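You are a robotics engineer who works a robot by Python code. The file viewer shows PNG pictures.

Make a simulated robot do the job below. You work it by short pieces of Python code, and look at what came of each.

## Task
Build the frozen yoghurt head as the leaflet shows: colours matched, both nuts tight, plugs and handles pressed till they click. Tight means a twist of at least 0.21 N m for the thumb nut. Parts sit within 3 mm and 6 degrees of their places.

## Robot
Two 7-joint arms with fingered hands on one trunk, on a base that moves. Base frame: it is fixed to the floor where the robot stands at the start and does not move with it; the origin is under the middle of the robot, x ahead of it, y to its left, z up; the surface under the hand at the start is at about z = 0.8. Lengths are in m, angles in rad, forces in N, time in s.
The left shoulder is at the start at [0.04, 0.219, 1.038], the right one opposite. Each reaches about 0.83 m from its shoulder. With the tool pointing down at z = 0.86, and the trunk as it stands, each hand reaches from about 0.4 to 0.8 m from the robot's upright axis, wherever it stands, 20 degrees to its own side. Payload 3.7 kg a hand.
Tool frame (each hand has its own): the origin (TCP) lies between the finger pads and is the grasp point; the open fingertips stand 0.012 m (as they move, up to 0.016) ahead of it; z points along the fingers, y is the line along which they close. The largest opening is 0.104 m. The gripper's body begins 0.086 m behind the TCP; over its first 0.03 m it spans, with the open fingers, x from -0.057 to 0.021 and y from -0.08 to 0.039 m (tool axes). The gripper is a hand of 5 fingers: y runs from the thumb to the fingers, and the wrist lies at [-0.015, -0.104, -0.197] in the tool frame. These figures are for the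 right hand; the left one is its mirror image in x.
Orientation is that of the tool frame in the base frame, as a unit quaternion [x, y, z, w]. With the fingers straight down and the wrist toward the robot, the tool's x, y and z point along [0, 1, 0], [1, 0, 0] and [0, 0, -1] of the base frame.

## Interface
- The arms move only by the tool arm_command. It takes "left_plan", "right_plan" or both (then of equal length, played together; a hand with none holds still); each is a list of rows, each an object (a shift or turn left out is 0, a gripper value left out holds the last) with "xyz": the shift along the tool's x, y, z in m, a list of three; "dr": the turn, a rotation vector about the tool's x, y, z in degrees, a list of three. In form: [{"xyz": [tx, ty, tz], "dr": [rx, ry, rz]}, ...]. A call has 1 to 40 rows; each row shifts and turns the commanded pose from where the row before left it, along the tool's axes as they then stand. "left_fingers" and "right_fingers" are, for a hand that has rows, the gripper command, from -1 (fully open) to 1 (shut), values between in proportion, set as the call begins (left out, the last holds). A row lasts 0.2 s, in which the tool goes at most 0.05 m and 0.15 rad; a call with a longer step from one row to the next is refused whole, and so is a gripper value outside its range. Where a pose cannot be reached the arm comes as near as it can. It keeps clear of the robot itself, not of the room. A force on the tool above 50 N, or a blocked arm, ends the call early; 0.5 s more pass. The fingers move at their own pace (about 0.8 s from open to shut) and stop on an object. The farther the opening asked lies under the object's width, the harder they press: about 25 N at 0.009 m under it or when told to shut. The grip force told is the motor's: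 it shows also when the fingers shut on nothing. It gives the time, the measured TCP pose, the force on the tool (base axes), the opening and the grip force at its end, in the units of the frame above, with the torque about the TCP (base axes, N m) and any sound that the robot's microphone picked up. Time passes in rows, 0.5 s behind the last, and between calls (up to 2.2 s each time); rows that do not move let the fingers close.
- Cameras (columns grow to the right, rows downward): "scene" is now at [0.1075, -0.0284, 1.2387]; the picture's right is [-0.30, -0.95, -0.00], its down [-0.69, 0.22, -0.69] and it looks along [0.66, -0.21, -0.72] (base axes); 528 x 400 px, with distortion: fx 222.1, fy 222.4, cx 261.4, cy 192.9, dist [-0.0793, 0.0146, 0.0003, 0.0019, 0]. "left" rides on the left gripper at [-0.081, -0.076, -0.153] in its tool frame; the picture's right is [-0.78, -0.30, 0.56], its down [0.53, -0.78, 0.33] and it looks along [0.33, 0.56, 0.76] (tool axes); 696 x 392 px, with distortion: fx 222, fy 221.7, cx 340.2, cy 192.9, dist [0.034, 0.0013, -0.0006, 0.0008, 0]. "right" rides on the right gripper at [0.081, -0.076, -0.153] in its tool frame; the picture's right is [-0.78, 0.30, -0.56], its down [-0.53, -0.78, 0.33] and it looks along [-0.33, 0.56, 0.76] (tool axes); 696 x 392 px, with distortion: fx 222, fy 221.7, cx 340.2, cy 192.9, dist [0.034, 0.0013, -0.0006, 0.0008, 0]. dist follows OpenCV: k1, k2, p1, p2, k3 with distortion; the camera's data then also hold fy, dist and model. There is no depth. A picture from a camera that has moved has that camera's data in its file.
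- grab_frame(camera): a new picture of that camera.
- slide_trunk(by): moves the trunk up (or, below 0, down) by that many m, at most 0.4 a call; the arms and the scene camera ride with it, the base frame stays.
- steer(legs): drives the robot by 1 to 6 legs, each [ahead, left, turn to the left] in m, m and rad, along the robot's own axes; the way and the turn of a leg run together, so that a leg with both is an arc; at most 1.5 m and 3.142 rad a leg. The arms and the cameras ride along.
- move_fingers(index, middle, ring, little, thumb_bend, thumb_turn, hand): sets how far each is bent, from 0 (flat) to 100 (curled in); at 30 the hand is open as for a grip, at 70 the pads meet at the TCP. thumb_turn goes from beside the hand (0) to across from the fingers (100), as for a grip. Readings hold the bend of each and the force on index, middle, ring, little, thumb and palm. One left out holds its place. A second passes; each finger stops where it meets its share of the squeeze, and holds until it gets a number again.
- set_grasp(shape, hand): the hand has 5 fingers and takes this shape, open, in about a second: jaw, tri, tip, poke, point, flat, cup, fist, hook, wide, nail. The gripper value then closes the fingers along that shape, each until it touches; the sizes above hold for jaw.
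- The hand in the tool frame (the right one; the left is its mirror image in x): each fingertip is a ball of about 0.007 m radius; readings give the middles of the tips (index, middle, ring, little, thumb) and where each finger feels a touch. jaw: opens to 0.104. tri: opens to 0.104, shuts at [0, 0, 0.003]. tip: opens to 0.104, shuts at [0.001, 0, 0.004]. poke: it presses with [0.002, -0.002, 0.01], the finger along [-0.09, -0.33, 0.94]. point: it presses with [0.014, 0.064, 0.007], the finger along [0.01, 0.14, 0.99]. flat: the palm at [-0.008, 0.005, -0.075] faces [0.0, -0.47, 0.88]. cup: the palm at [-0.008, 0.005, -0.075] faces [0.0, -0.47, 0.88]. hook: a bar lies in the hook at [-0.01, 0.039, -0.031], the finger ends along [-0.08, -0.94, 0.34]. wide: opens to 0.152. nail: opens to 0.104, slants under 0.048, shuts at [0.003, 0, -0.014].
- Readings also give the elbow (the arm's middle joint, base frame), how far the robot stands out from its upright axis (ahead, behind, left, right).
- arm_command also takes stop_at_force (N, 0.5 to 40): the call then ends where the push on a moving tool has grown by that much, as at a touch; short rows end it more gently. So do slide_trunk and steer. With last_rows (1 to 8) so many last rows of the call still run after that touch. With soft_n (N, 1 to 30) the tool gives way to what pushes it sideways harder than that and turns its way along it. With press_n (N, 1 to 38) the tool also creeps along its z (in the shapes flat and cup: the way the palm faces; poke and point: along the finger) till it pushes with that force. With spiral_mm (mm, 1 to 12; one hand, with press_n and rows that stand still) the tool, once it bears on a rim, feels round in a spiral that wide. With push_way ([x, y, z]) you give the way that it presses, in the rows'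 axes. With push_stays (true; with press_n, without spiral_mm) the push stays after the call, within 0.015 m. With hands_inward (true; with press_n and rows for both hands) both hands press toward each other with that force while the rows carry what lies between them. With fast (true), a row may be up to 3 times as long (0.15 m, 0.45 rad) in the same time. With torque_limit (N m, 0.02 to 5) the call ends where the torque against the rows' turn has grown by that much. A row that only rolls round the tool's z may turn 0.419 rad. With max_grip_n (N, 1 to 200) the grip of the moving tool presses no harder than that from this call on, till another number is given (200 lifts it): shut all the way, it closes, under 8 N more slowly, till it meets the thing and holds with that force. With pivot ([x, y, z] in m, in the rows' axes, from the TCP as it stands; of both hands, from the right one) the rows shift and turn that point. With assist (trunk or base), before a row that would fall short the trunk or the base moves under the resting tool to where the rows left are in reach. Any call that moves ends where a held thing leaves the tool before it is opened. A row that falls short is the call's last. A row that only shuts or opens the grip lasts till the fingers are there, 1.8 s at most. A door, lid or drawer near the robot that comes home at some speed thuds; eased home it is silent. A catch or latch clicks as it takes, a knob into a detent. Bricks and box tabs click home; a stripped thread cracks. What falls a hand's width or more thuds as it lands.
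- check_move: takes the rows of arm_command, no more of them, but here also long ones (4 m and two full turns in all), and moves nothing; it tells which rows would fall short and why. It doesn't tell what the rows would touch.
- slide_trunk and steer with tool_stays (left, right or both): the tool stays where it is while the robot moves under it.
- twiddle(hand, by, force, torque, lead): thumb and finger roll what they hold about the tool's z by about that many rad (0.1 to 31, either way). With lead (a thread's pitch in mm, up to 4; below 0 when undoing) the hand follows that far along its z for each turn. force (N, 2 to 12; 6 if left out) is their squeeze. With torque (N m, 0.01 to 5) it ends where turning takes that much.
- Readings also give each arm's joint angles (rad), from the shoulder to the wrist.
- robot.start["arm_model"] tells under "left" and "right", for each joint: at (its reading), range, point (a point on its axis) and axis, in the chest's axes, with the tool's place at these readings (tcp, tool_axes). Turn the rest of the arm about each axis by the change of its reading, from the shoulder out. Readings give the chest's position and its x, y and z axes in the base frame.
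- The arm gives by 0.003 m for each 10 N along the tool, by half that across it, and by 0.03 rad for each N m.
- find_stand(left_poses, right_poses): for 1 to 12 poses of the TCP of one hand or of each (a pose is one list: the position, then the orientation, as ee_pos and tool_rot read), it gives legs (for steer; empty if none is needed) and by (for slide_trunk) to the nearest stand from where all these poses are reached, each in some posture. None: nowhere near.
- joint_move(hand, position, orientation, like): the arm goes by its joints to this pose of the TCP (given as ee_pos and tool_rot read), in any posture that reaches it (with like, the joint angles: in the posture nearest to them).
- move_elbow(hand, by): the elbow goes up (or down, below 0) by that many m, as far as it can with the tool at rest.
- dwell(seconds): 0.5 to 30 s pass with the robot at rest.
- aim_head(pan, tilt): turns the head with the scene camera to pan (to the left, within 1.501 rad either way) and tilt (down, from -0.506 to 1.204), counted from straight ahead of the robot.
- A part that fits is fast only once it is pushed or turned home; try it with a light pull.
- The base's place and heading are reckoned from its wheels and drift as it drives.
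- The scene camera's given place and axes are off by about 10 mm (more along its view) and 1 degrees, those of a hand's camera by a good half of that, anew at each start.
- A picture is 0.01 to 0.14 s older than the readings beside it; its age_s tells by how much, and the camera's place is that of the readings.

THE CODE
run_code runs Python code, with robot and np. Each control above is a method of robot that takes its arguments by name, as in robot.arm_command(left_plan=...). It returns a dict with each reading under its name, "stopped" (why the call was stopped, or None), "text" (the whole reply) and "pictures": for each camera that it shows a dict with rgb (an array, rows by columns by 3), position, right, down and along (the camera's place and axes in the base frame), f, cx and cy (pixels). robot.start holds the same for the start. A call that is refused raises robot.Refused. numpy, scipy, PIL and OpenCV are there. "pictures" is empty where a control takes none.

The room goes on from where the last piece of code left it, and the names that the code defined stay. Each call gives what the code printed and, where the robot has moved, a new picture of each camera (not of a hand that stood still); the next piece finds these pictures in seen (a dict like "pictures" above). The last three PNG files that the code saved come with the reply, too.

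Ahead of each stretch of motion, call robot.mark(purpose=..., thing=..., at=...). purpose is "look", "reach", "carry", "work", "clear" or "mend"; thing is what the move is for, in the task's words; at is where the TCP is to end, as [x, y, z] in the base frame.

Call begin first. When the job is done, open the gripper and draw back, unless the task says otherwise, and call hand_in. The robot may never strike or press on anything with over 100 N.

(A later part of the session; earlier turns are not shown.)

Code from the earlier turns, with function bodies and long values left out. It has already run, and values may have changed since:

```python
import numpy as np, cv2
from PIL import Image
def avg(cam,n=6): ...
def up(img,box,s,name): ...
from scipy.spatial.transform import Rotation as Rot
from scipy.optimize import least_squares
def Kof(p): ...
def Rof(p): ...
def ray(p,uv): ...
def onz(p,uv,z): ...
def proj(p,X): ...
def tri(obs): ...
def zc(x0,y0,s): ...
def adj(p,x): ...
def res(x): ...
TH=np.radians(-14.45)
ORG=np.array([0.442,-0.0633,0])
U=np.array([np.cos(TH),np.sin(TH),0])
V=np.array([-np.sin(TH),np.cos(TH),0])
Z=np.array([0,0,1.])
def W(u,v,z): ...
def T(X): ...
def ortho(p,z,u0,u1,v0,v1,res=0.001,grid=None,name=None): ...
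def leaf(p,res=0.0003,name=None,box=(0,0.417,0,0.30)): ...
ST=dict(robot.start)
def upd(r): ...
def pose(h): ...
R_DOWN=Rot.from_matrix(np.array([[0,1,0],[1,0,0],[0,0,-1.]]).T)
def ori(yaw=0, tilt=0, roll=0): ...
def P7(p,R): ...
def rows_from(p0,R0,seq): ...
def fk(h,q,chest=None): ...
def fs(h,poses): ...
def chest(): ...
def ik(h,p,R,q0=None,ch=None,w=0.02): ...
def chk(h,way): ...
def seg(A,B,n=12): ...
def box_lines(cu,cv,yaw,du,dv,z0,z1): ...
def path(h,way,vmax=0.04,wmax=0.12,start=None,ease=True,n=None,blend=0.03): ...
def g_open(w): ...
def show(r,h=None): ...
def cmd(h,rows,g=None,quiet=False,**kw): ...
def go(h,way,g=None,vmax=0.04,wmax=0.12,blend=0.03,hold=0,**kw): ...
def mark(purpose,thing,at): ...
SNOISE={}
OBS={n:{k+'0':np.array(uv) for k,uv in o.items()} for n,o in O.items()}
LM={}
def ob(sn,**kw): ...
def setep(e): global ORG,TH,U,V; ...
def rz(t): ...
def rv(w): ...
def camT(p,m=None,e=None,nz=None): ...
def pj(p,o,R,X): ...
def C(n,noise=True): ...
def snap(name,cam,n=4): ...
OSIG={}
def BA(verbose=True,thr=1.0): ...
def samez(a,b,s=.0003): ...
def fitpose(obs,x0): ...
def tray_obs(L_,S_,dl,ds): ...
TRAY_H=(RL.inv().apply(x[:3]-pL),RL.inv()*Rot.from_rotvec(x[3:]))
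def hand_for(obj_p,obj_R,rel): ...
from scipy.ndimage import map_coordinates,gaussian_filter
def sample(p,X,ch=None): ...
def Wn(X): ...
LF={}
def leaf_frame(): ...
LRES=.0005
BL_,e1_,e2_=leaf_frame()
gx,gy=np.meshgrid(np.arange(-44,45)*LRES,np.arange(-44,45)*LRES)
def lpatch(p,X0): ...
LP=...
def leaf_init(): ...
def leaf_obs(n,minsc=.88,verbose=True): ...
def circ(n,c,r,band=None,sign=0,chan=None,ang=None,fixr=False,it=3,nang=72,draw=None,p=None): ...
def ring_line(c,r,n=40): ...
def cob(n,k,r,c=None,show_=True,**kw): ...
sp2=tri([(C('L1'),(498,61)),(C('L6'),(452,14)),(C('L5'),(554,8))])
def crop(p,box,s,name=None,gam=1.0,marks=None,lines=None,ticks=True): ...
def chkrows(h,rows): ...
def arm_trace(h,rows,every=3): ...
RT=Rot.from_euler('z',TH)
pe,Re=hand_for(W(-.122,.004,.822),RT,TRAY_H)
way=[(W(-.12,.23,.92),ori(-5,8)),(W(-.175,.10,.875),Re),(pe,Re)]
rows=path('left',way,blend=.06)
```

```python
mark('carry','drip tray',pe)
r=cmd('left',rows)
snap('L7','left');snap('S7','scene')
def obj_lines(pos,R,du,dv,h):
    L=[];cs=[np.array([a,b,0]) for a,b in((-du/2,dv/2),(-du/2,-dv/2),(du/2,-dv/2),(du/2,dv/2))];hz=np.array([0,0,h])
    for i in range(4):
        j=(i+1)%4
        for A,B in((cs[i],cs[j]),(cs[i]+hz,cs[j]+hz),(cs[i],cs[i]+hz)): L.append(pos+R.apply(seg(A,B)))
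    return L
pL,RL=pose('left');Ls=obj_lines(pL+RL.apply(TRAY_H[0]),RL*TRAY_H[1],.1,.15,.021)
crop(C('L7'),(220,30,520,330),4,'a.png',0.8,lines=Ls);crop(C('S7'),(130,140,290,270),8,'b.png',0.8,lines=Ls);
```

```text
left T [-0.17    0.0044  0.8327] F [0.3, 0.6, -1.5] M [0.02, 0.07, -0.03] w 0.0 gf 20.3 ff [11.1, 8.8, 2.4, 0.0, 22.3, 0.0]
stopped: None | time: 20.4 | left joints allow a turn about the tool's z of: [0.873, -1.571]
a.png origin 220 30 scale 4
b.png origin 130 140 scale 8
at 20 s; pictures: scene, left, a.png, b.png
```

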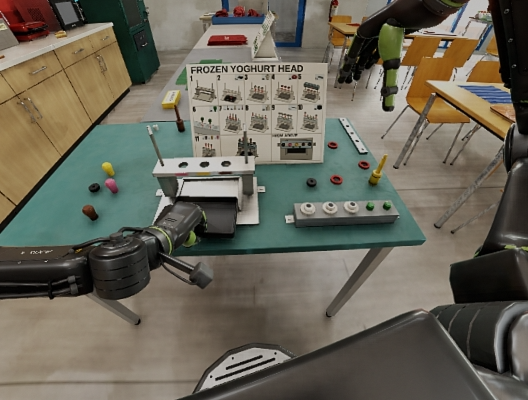

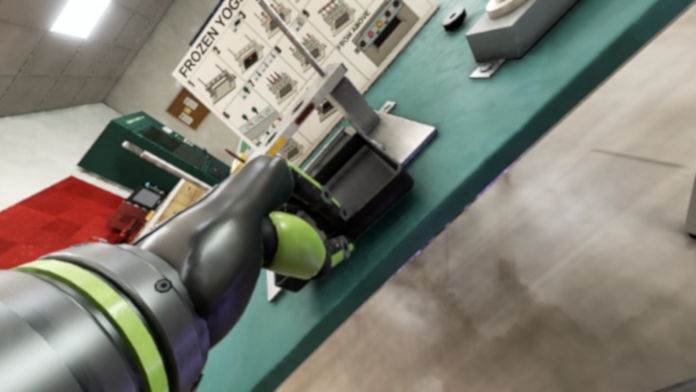

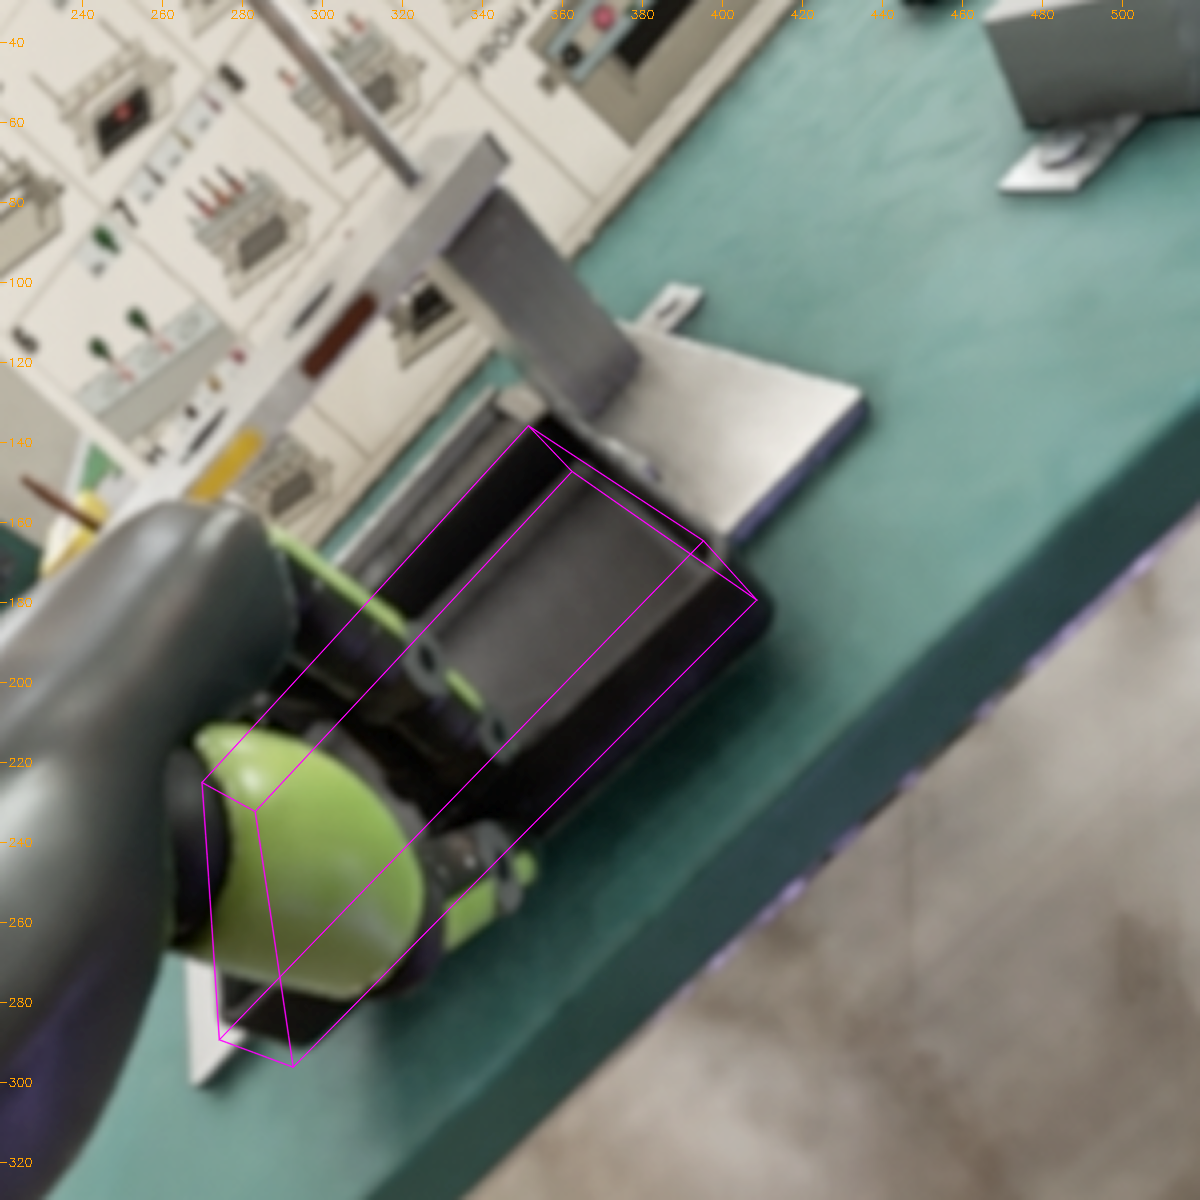

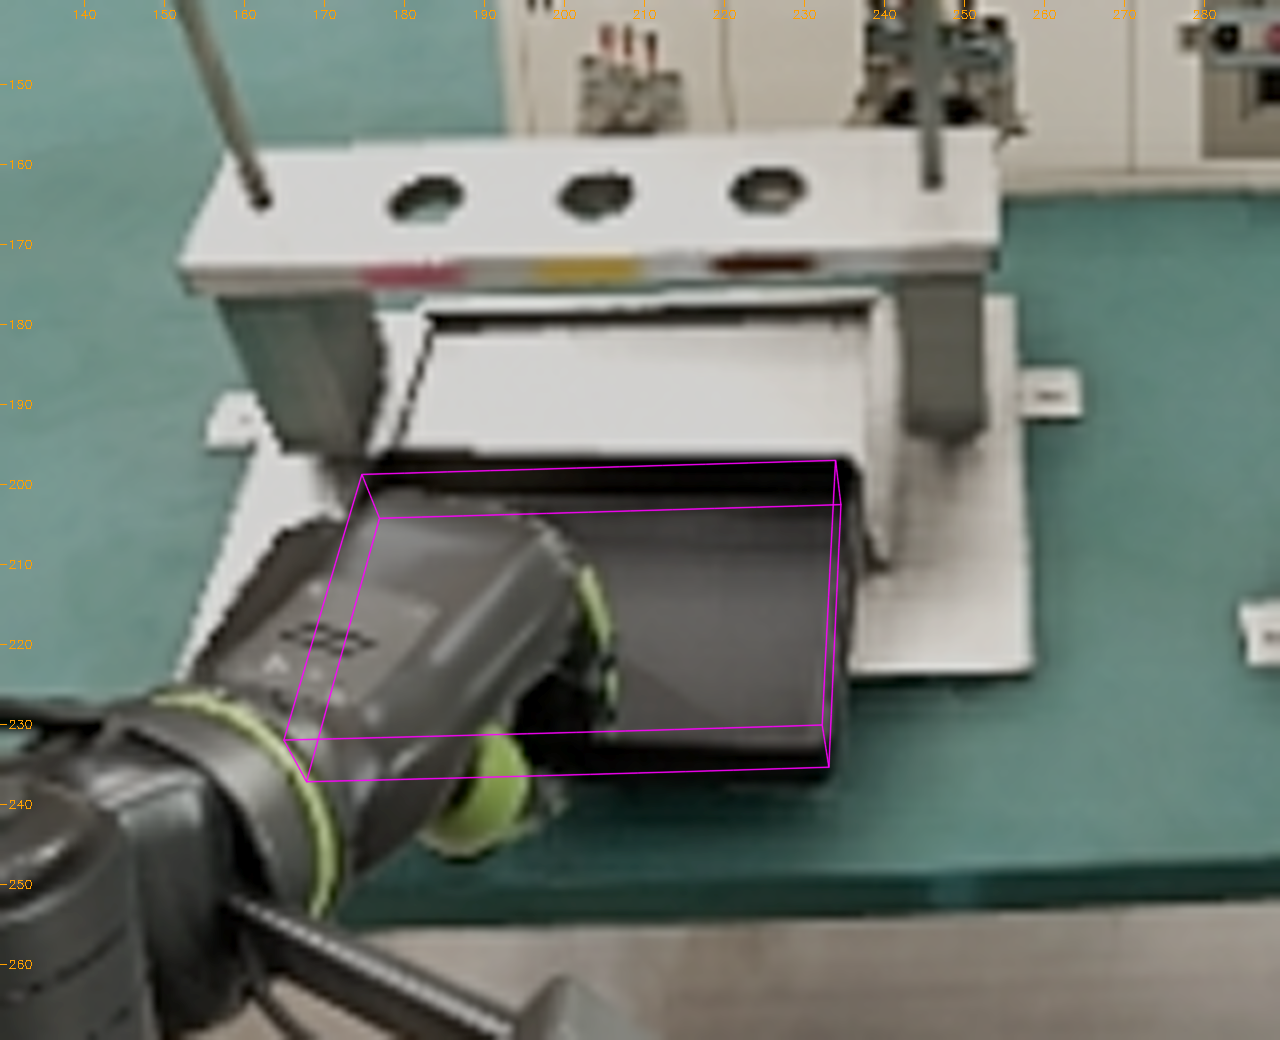

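```python
leaf_obs('L7');leaf_obs('S7');ob('L7',baseFR=(435.7,127.3),baseFL=(268,300.5),topFR=(341.5,63.3));ob('S7',baseFR=(258.7,222.5));
for k in('hole1','hole2','hole3'): cob('S7',k,.0124,sign=1,show_=False)
BA()
x,e=fitpose(tray_obs('L7','S7',dict(rBR=(355.5,132),rFR=(400,167.5),bFR=(413.5,182.5),rFL=(275,283),bFL=(295,291.5)),dict(rBL=(174.5,196.5),rBR=(236.3,196.5),rFR=(234,233),bFR=(234,237.5))),np.r_[W(-.122,.004,.82),0,0,TH])
print(T(x[:3]),(Rot.from_euler('z',-TH)*Rot.from_rotvec(x[3:])).as_euler('ZYX',degrees=True));print(e)
pL,RL=pose('left');TRAY_H=(RL.inv().apply(x[:3]-pL),RL.inv()*Rot.from_rotvec(x[3:]));print(TRAY_H[0])
p=C('S7');print('back stop foot',T(onz(p,(210,180),.805)),'top',T(onz(p,(210,177.8),.815)))
print(LM['baseFR'],LM['baseFL'],LM['topFR'],LM['hole2'])
```

```text
L7 leaflet patches 12
S7 leaflet patches 21
rms 0.47989299883664144 it 4
scene [  3.7   7.2 -17.9   6.    1.  -10.4] +- [1.3 1.4 1.7 1.9 1.6 2.2]
left [-0.  -0.6 -7.2  1.4 -0.4 -0.9] +- [1.  0.9 1.5 1.7 1.5 2.2]
right [-6.5 -3.8  1.   3.9 -0.5 -3.6] +- [1.3 1.4 1.5 1.7 1.9 2.2]
EP [ 0.4441 -0.063  -0.2521] +- [0.0005 0.0005 0.001 ]
[-0.1211  0.0003  0.8217] [-2.234  -3.3306  1.8748]
[[-0.1527  0.1233]
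 [ 1.5646 -0.0474]
 [-0.4032 -0.4678]
 [ 0.8328  1.3121]
 [-1.6096 -0.8015]
 [ 2.1015 -0.0081]
 [-0.454   1.3452]
 [-1.2095 -0.6514]
 [-0.6644 -0.4113]]
[0.0093 0.0418 0.0262]
back stop foot [0.035 0.007 0.805] top [0.0335 0.0053 0.815 ]
[-0.1253 -0.1318  0.8036] [-0.1279  0.135   0.8036] [-0.031  -0.124   0.8947] [-0.0023  0.0036  0.895 ]
at 20 s; pictures: none, as the robot has not moved
```

```python
RT=Rot.from_euler('z',TH)
w1=hand_for(W(-.116,.003,.8085),RT,TRAY_H);w2=hand_for(W(-.09,.003,.8065),RT,TRAY_H);w3=hand_for(W(-.033,.003,.8055),RT,TRAY_H)
print(T(w3[0]),(Rot.from_euler('z',-TH)*w3[1]*R_DOWN.inv()).as_euler('ZYX',degrees=True))
mark('carry','drip tray',w3[0])
r=go('left',[w1,w2,w3],vmax=.015,blend=.008,stop_at_force=6)
snap('L8','left');snap('S8','scene')
crop(C('L8'),(220,30,520,330),4,'a.png',0.8);crop(C('S8'),(130,140,290,270),8,'b.png',0.8,lines=box_lines(-.018,.003,0,.1,.15,.804,.825));
```

```text
[-0.0813  0.0056  0.8193] [-14.4525 -15.8055   0.5067]
left T [-0.1344  0.0047  0.8233] F [0.5, 0.1, 4.0] M [-0.01, 0.0, 0.0] w 0.0 gf 20.1 ff [9.9, 7.9, 2.0, 0.0, 18.9, 0.0]
stopped: stopped in row 5 (left hand): the force on the tool changed by as much as was asked; the commanded pose now lies on the row's line, as far along as the tool got | time: 22.9 | left joints allow a turn about the tool's z of: [0.873, -1.745] | stopped in row 5 (left hand): the force on the tool changed by as much as was asked; the commanded pose now lies on the row's line, as far along as the tool got
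a.png origin 220 30 scale 4
b.png origin 130 140 scale 8
at 23 s; pictures: scene, left, a.png, b.png
```

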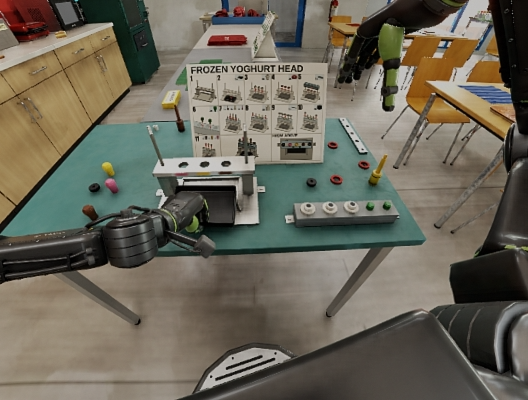

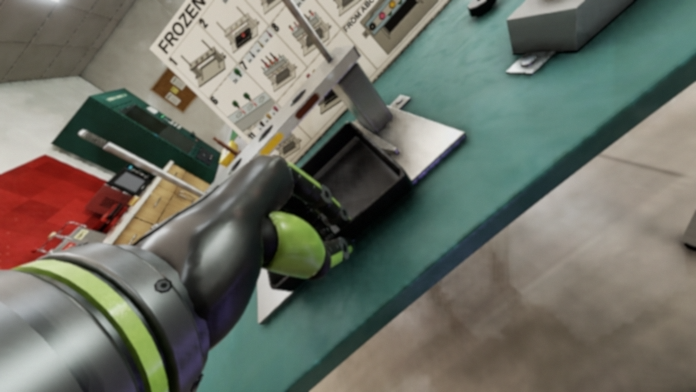

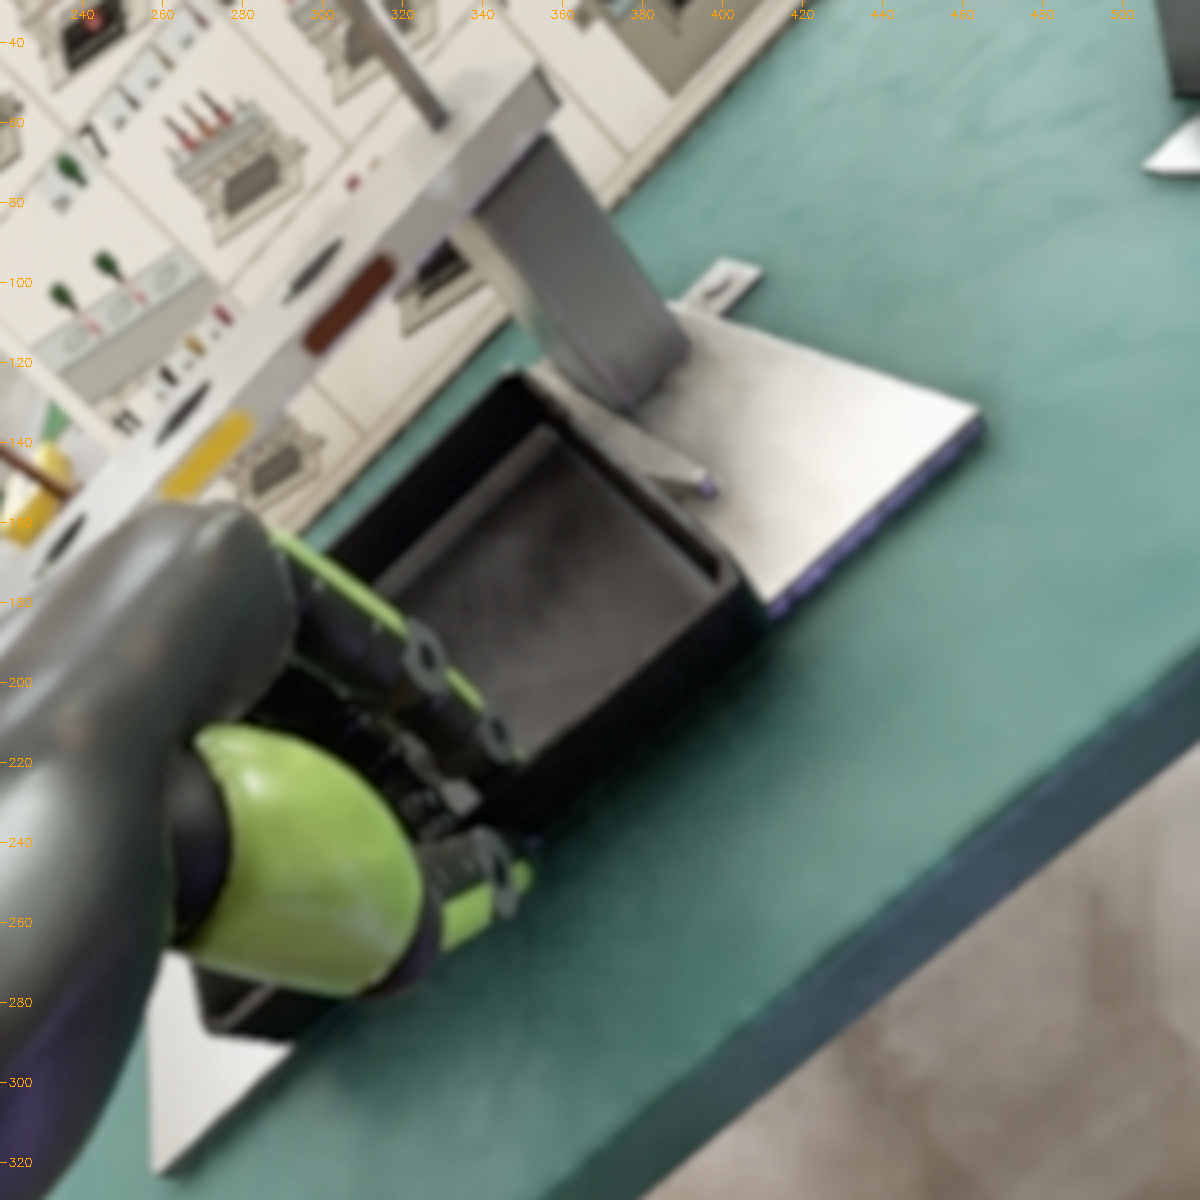

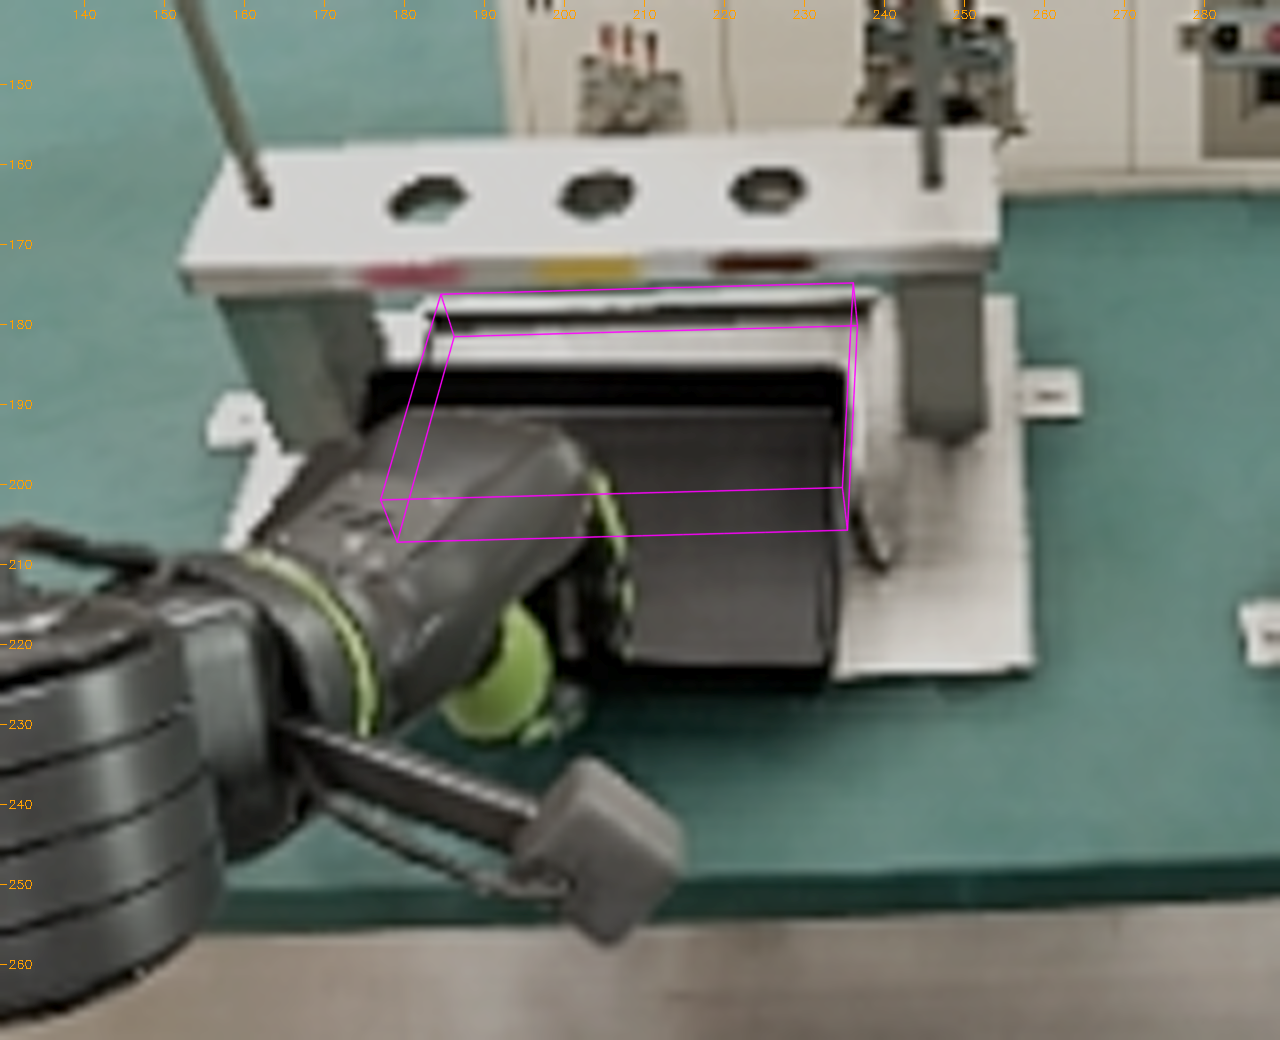

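```python
leaf_obs('L8');leaf_obs('S8');ob('L8',baseFR=(464,131.8),baseFL=(259,322.7),topFR=(353.5,46))
BA(verbose=False)
x,e=fitpose(tray_obs('L8','S8',dict(rBR=(348.5,122.5),rFR=(404,171),bFR=(413,186),rFL=(271.5,287),bFL=(289,290)),dict(rBL=(175.7,185.5),rBR=(235,185.3),rFR=(233.5,222.5),bFR=(233,226))),np.r_[W(-.085,.004,.81),0,0,TH])
print(T(x[:3]),(Rot.from_euler('z',-TH)*Rot.from_rotvec(x[3:])).as_euler('ZYX',degrees=True));print(e)
Rt=Rot.from_rotvec(x[3:]);print([np.round(T(x[:3]+Rt.apply([a_,b_,0])),4) for a_,b_ in((.05,.075),(.05,-.075),(-.05,.075),(-.05,-.075))])
p=C('S6');print('rails',[np.round(T(onz(p,uv,z)),4) for uv,z in(((238,200),.805),((176.5,205),.805),((182.5,181),.805),((238,180),.805))])
Ls=obj_lines(x[:3],Rt,.1,.15,.021);crop(C('S8'),(150,160,270,240),10,'a.png',0.6,lines=Ls);crop(C('S6'),(150,160,270,240),10,'b.png',1.5,lines=box_lines(-.018,.003,0,.1,.15,.804,.804));
```

```text
L8 leaflet patches 7
S8 leaflet patches 21
[-0.0871  0.0035  0.8226] [ -1.1178 -11.8168   2.4738]
[[-0.2033 -0.0697]
 [ 0.9722  0.8358]
 [-0.4894 -1.5965]
 [ 0.2151 -0.0461]
 [-0.5883 -0.0586]
 [ 0.8546  0.9096]
 [-0.6132  1.7089]
 [-0.8353 -0.4257]
 [ 0.1421 -0.2653]]
[array([-0.0374,  0.0774,  0.836 ]), array([-0.039 , -0.0724,  0.8297]), array([-0.1353,  0.0793,  0.8156]), array([-0.1369, -0.0705,  0.8092])]
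rails [array([-0.0499, -0.079 ,  0.805 ]), array([-0.062 ,  0.0851,  0.805 ]), array([0.032, 0.088, 0.805]), array([ 0.0299, -0.0767,  0.805 ])]
a.png origin 150 160 scale 10
b.png origin 150 160 scale 10
at 23 s; pictures: a.png, b.png
```

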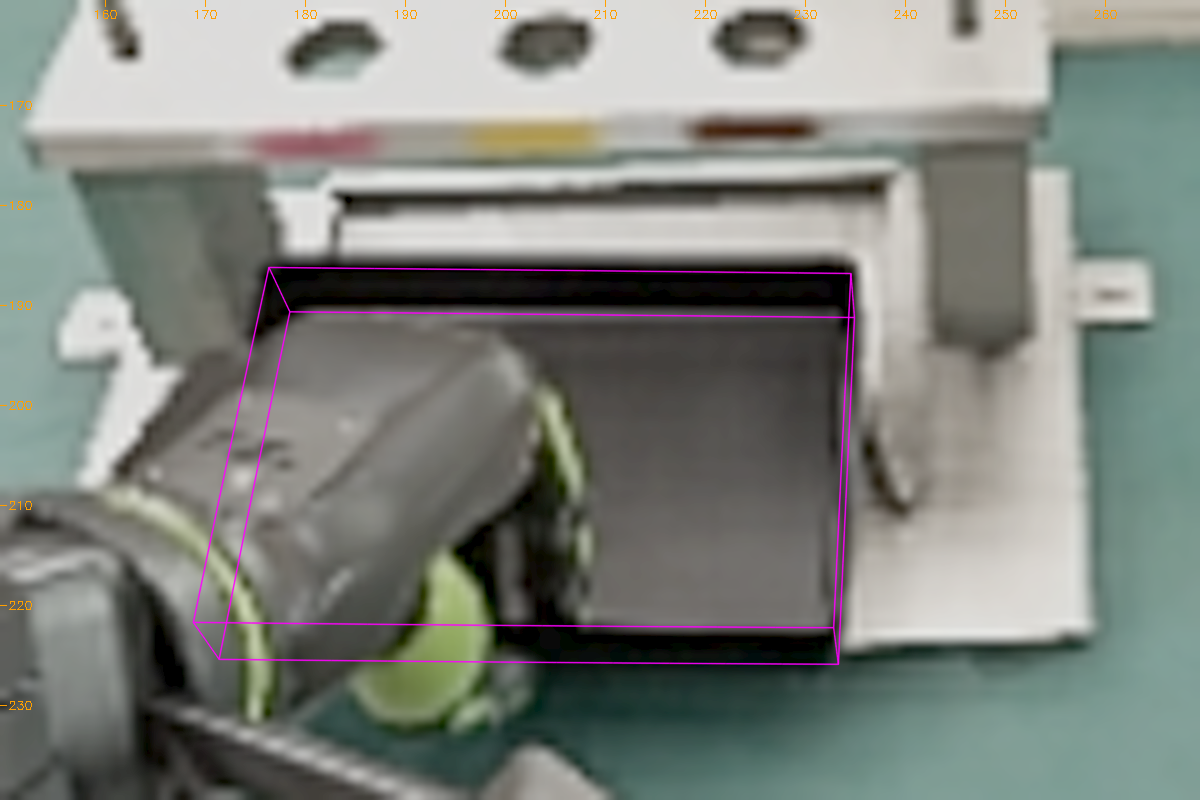

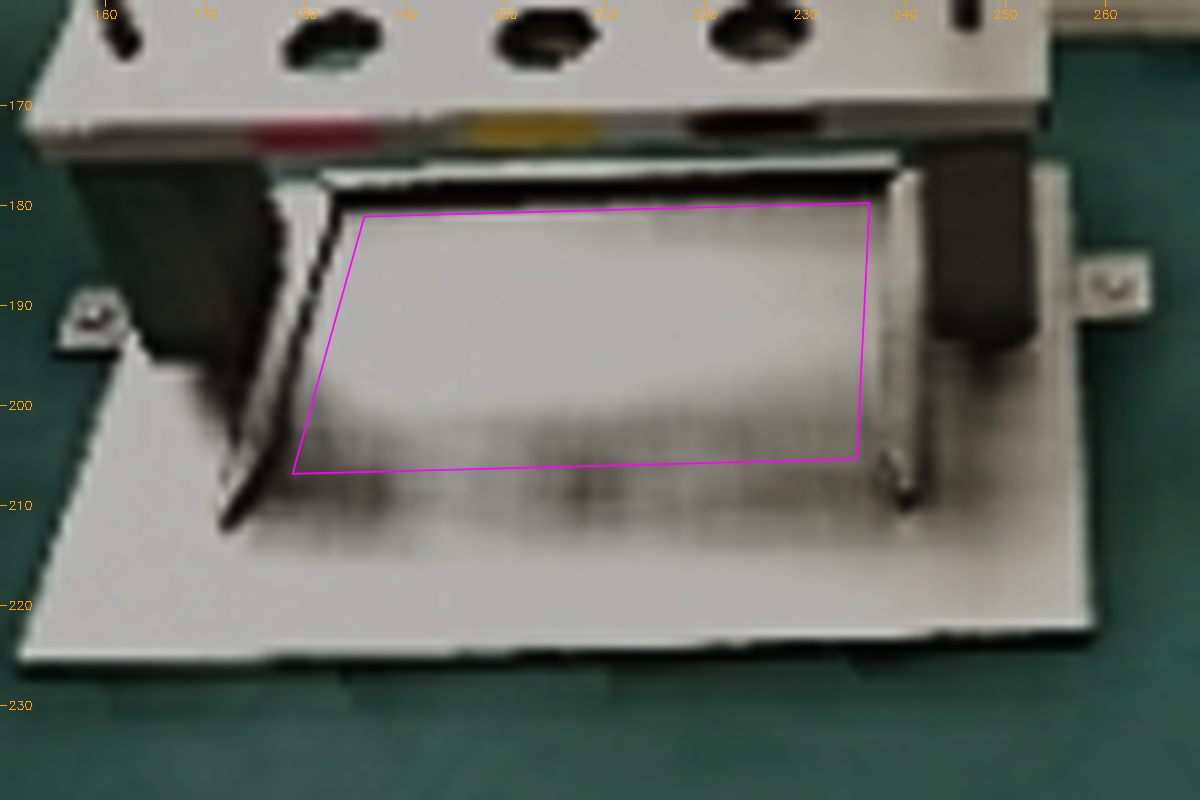

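```python
mark('work','drip tray',W(-.095,.005,.824))
r=go('left',[(W(-.095,.005,.824),ori(-13,20))],vmax=.008,max_grip_n=3,stop_at_force=8)
print(r['left_fingertips'])
snap('L9','left');snap('S9','scene')
crop(C('L9'),(220,30,520,330),4,'a.png',0.8);crop(C('S9'),(150,160,270,240),10,'b.png',0.7,lines=box_lines(-.018,.003,0,.1,.15,.804,.825));
```

```text
left T [-0.096   0.0029  0.8229] F [-3.4, -1.9, 1.8] M [0.06, -0.01, 0.05] w 0.0006 gf 2.8 ff [1.1, 4.8, 0.1, 0.0, 3.9, 0.0]
stopped: None | time: 24.9 | left joints allow a turn about the tool's z of: [1.047, -1.745]
[[-0.0062, 0.0062, 0.0036], [0.011, 0.0, 0.0021], [0.0276, 0.0009, 0.0], [0.0427, 0.0023, -0.0127], [-0.0004, -0.0127, 0.0027]]
a.png origin 220 30 scale 4
b.png origin 150 160 scale 10
at 25 s; pictures: scene, left, a.png, b.png
```

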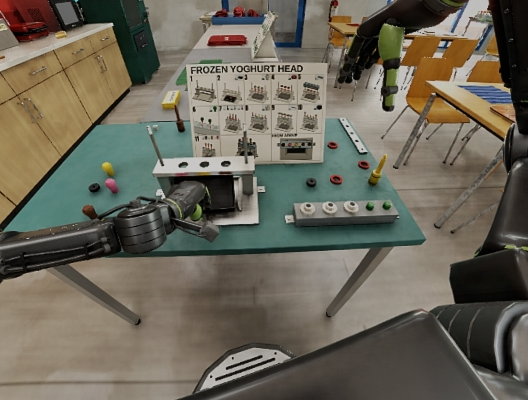

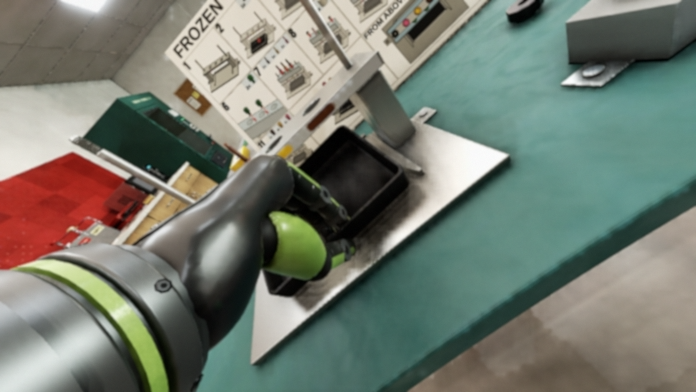

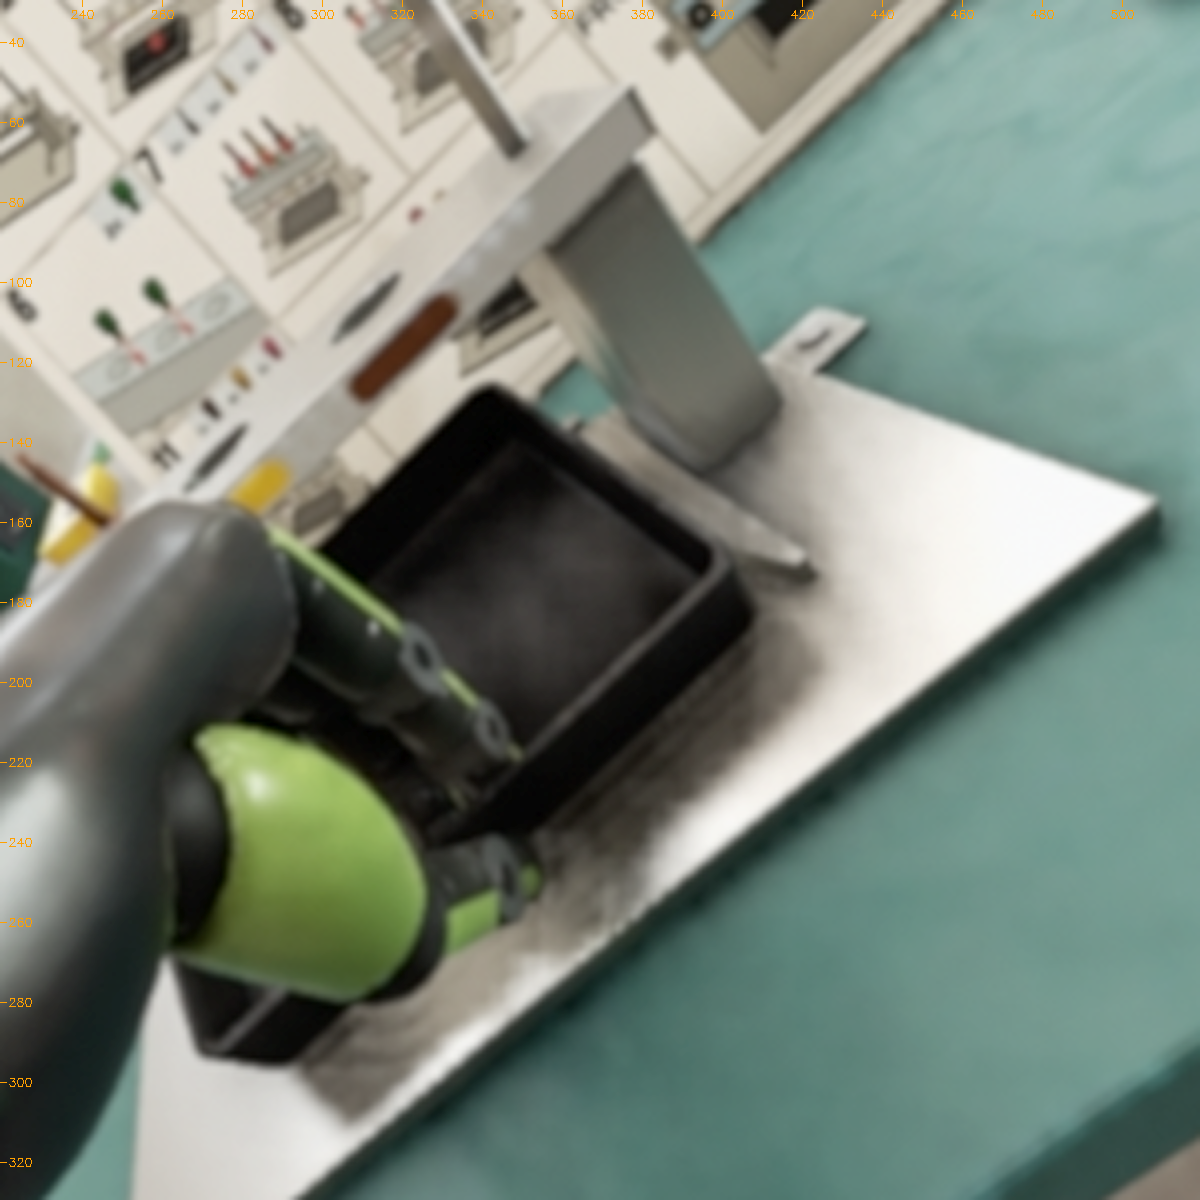

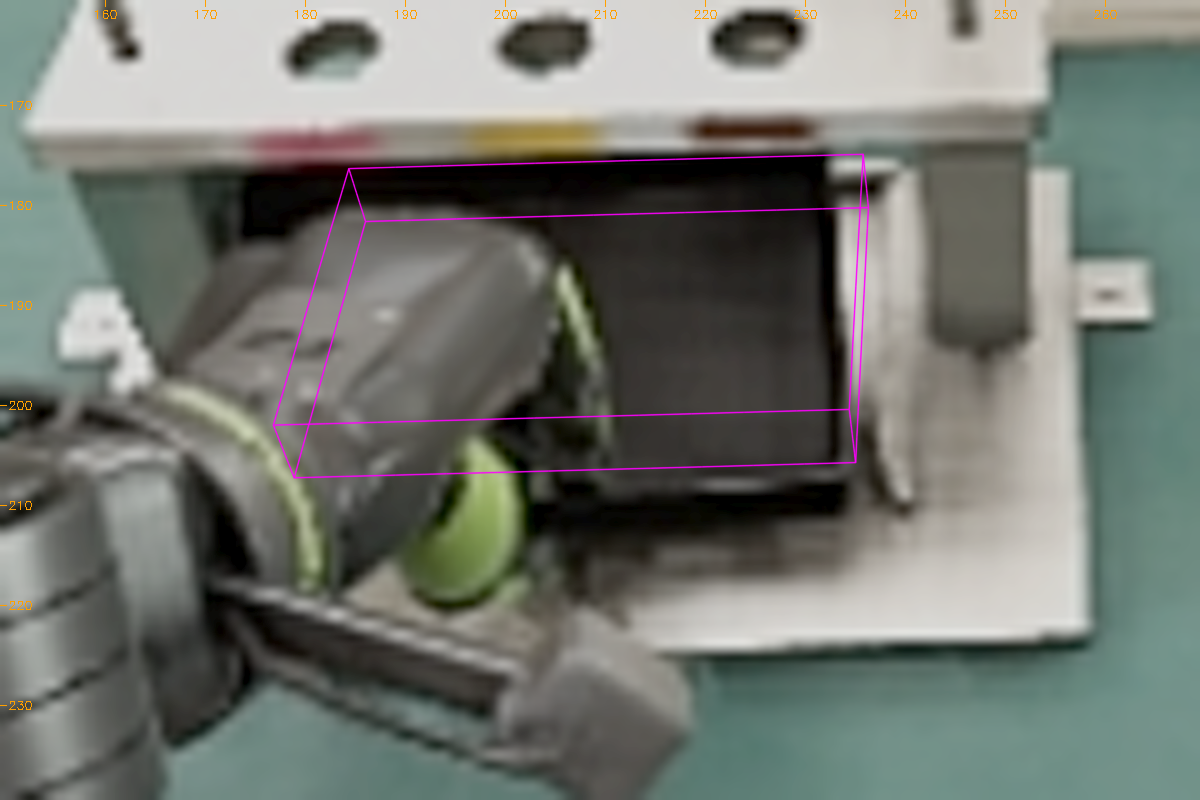

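```python
leaf_obs('L9');ob('L9',baseFR=(509.3,154),topFR=(377,52))
BA(verbose=False)
hd,hw,hh=.0505,.0755,.021
x,e=fitpose(tray_obs('L9','S9',dict(rBR=(341.5,125.5),rFR=(401.5,169),bFR=(407.5,183),rFL=(271,293),bFL=(290,295.5)),dict(rFR=(233.8,207.5),bFR=(234,210.7))),np.r_[W(-.05,.004,.82),0,0,TH])
print(T(x[:3]),(Rot.from_euler('z',-TH)*Rot.from_rotvec(x[3:])).as_euler('ZYX',degrees=True));print(e)
Rt=Rot.from_rotvec(x[3:]);print([np.round(T(x[:3]+Rt.apply([a_,b_,0])),4) for a_,b_ in((.05,.075),(.05,-.075),(-.05,.075),(-.05,-.075))])
pL,RL=pose('left');TRAY_H=(RL.inv().apply(x[:3]-pL),RL.inv()*Rt);print(TRAY_H[0])
w=hand_for(W(-.05,.003,.806),RT,TRAY_H);print(T(w[0]),(Rot.from_euler('z',-TH)*w[1]*R_DOWN.inv()).as_euler('ZYX',degrees=True))
Ls=obj_lines(x[:3],Rt,.102,.153,.021);crop(C('S9'),(150,160,270,240),10,'a.png',0.6,lines=Ls);crop(C('L9'),(240,90,460,320),5,'b.png',.6,lines=Ls);
print(T(tri([(C('L9'),(419,168.5)),(C('L8'),(395.5,148.5)),(C('S6'),(240,208.3))])[0]),T(tri([(C('L9'),(397,147)),(C('L8'),(377,133))])[0]))
```

```text
L9 leaflet patches 7
[-0.0464  0.0074  0.8254] [  4.7426 -15.2491   0.0912]
[[ 0.1386 -0.0947]
 [-0.5612  1.0066]
 [ 1.0159 -0.5284]
 [ 0.7796  0.0329]
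 [-1.4633  0.1672]
 [ 0.0492 -0.9723]
 [ 0.3998 -0.6435]]
[array([-0.0046,  0.0861,  0.8386]), array([ 0.0079, -0.0634,  0.8384]), array([-0.1007,  0.0781,  0.8123]), array([-0.0883, -0.0714,  0.8121])]
[0.0156 0.0454 0.0138]
[-0.0987  0.0025  0.8167] [-16.5927  -5.3404  -4.7851]
a.png origin 150 160 scale 10
b.png origin 240 90 scale 5
[-0.087  -0.0864  0.8144] [ 0.0026 -0.099   0.7883]
at 25 s; pictures: a.png, b.png
```

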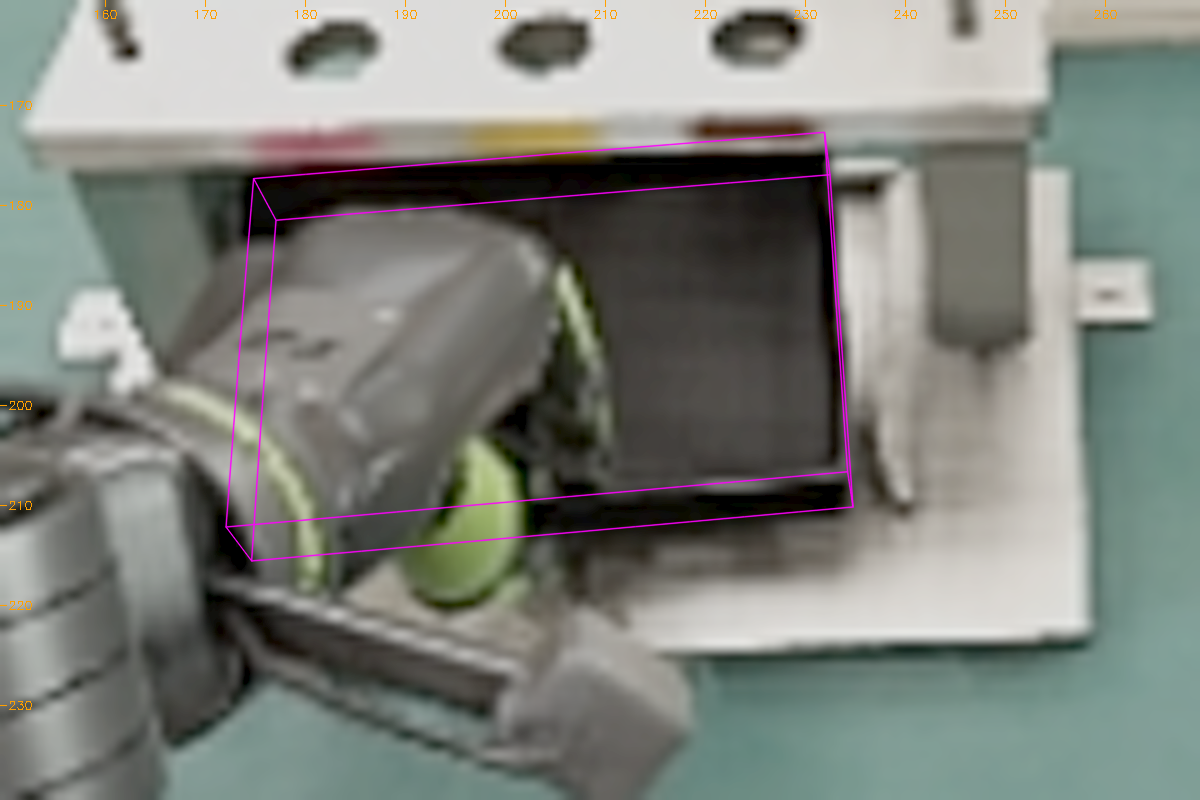

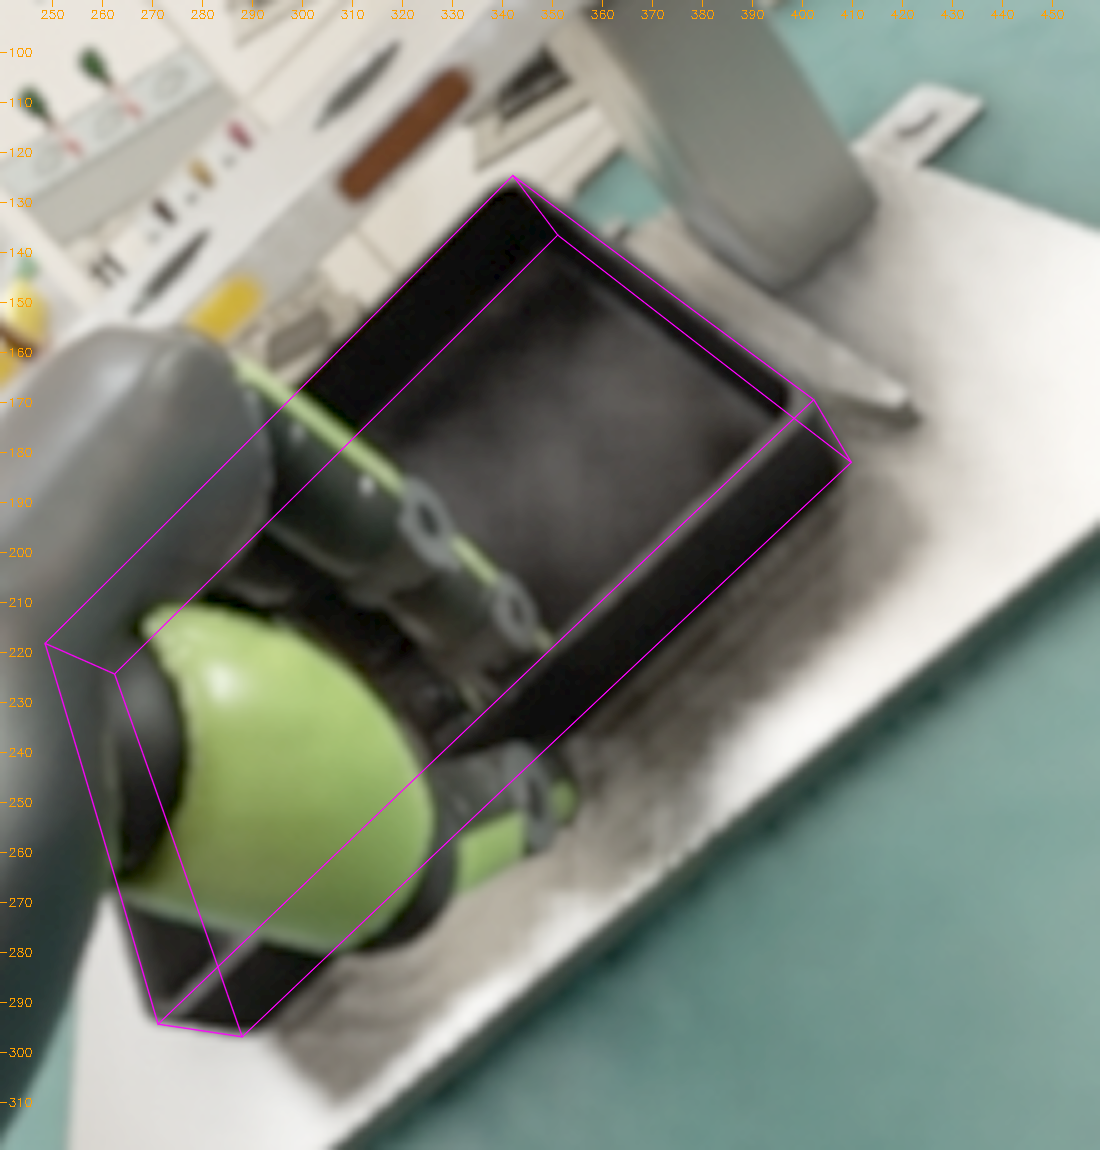

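```python
w=hand_for(W(-.048,.003,.8125),RT,TRAY_H);mark('work','drip tray',w[0])
r=go('left',[w],vmax=.008,wmax=.06,stop_at_force=8,hold=2)
print(r['left_fingertips'],r.get('left_mean force'))
snap('L10','left');snap('S10','scene')
pL,RL=pose('left');Ls=obj_lines(pL+RL.apply(TRAY_H[0]),RL*TRAY_H[1],.102,.153,.021)
crop(C('L10'),(240,60,480,320),5,'a.png',0.7,lines=Ls);crop(C('S10'),(150,160,270,240),10,'b.png',0.7,lines=Ls);
```

```text
left T [-0.0948  0.004   0.8269] F [-0.4, -2.3, 6.0] M [0.04, -0.03, -0.01] w 0.0005 gf 3.0 ff [3.8, 4.5, 1.0, 0.1, 2.7, 0.1]
stopped: None | time: 26.6 | left joints allow a turn about the tool's z of: [3.491, -2.269]
[[-0.0058, 0.0064, 0.0054], [0.011, 0.0, 0.0021], [0.0276, 0.0009, 0.0], [0.0427, 0.0023, -0.0127], [-0.0004, -0.0127, 0.0027]] [0.93, -2.41, 5.14]
a.png origin 240 60 scale 5
b.png origin 150 160 scale 10
at 27 s; pictures: scene, left, a.png, b.png
```

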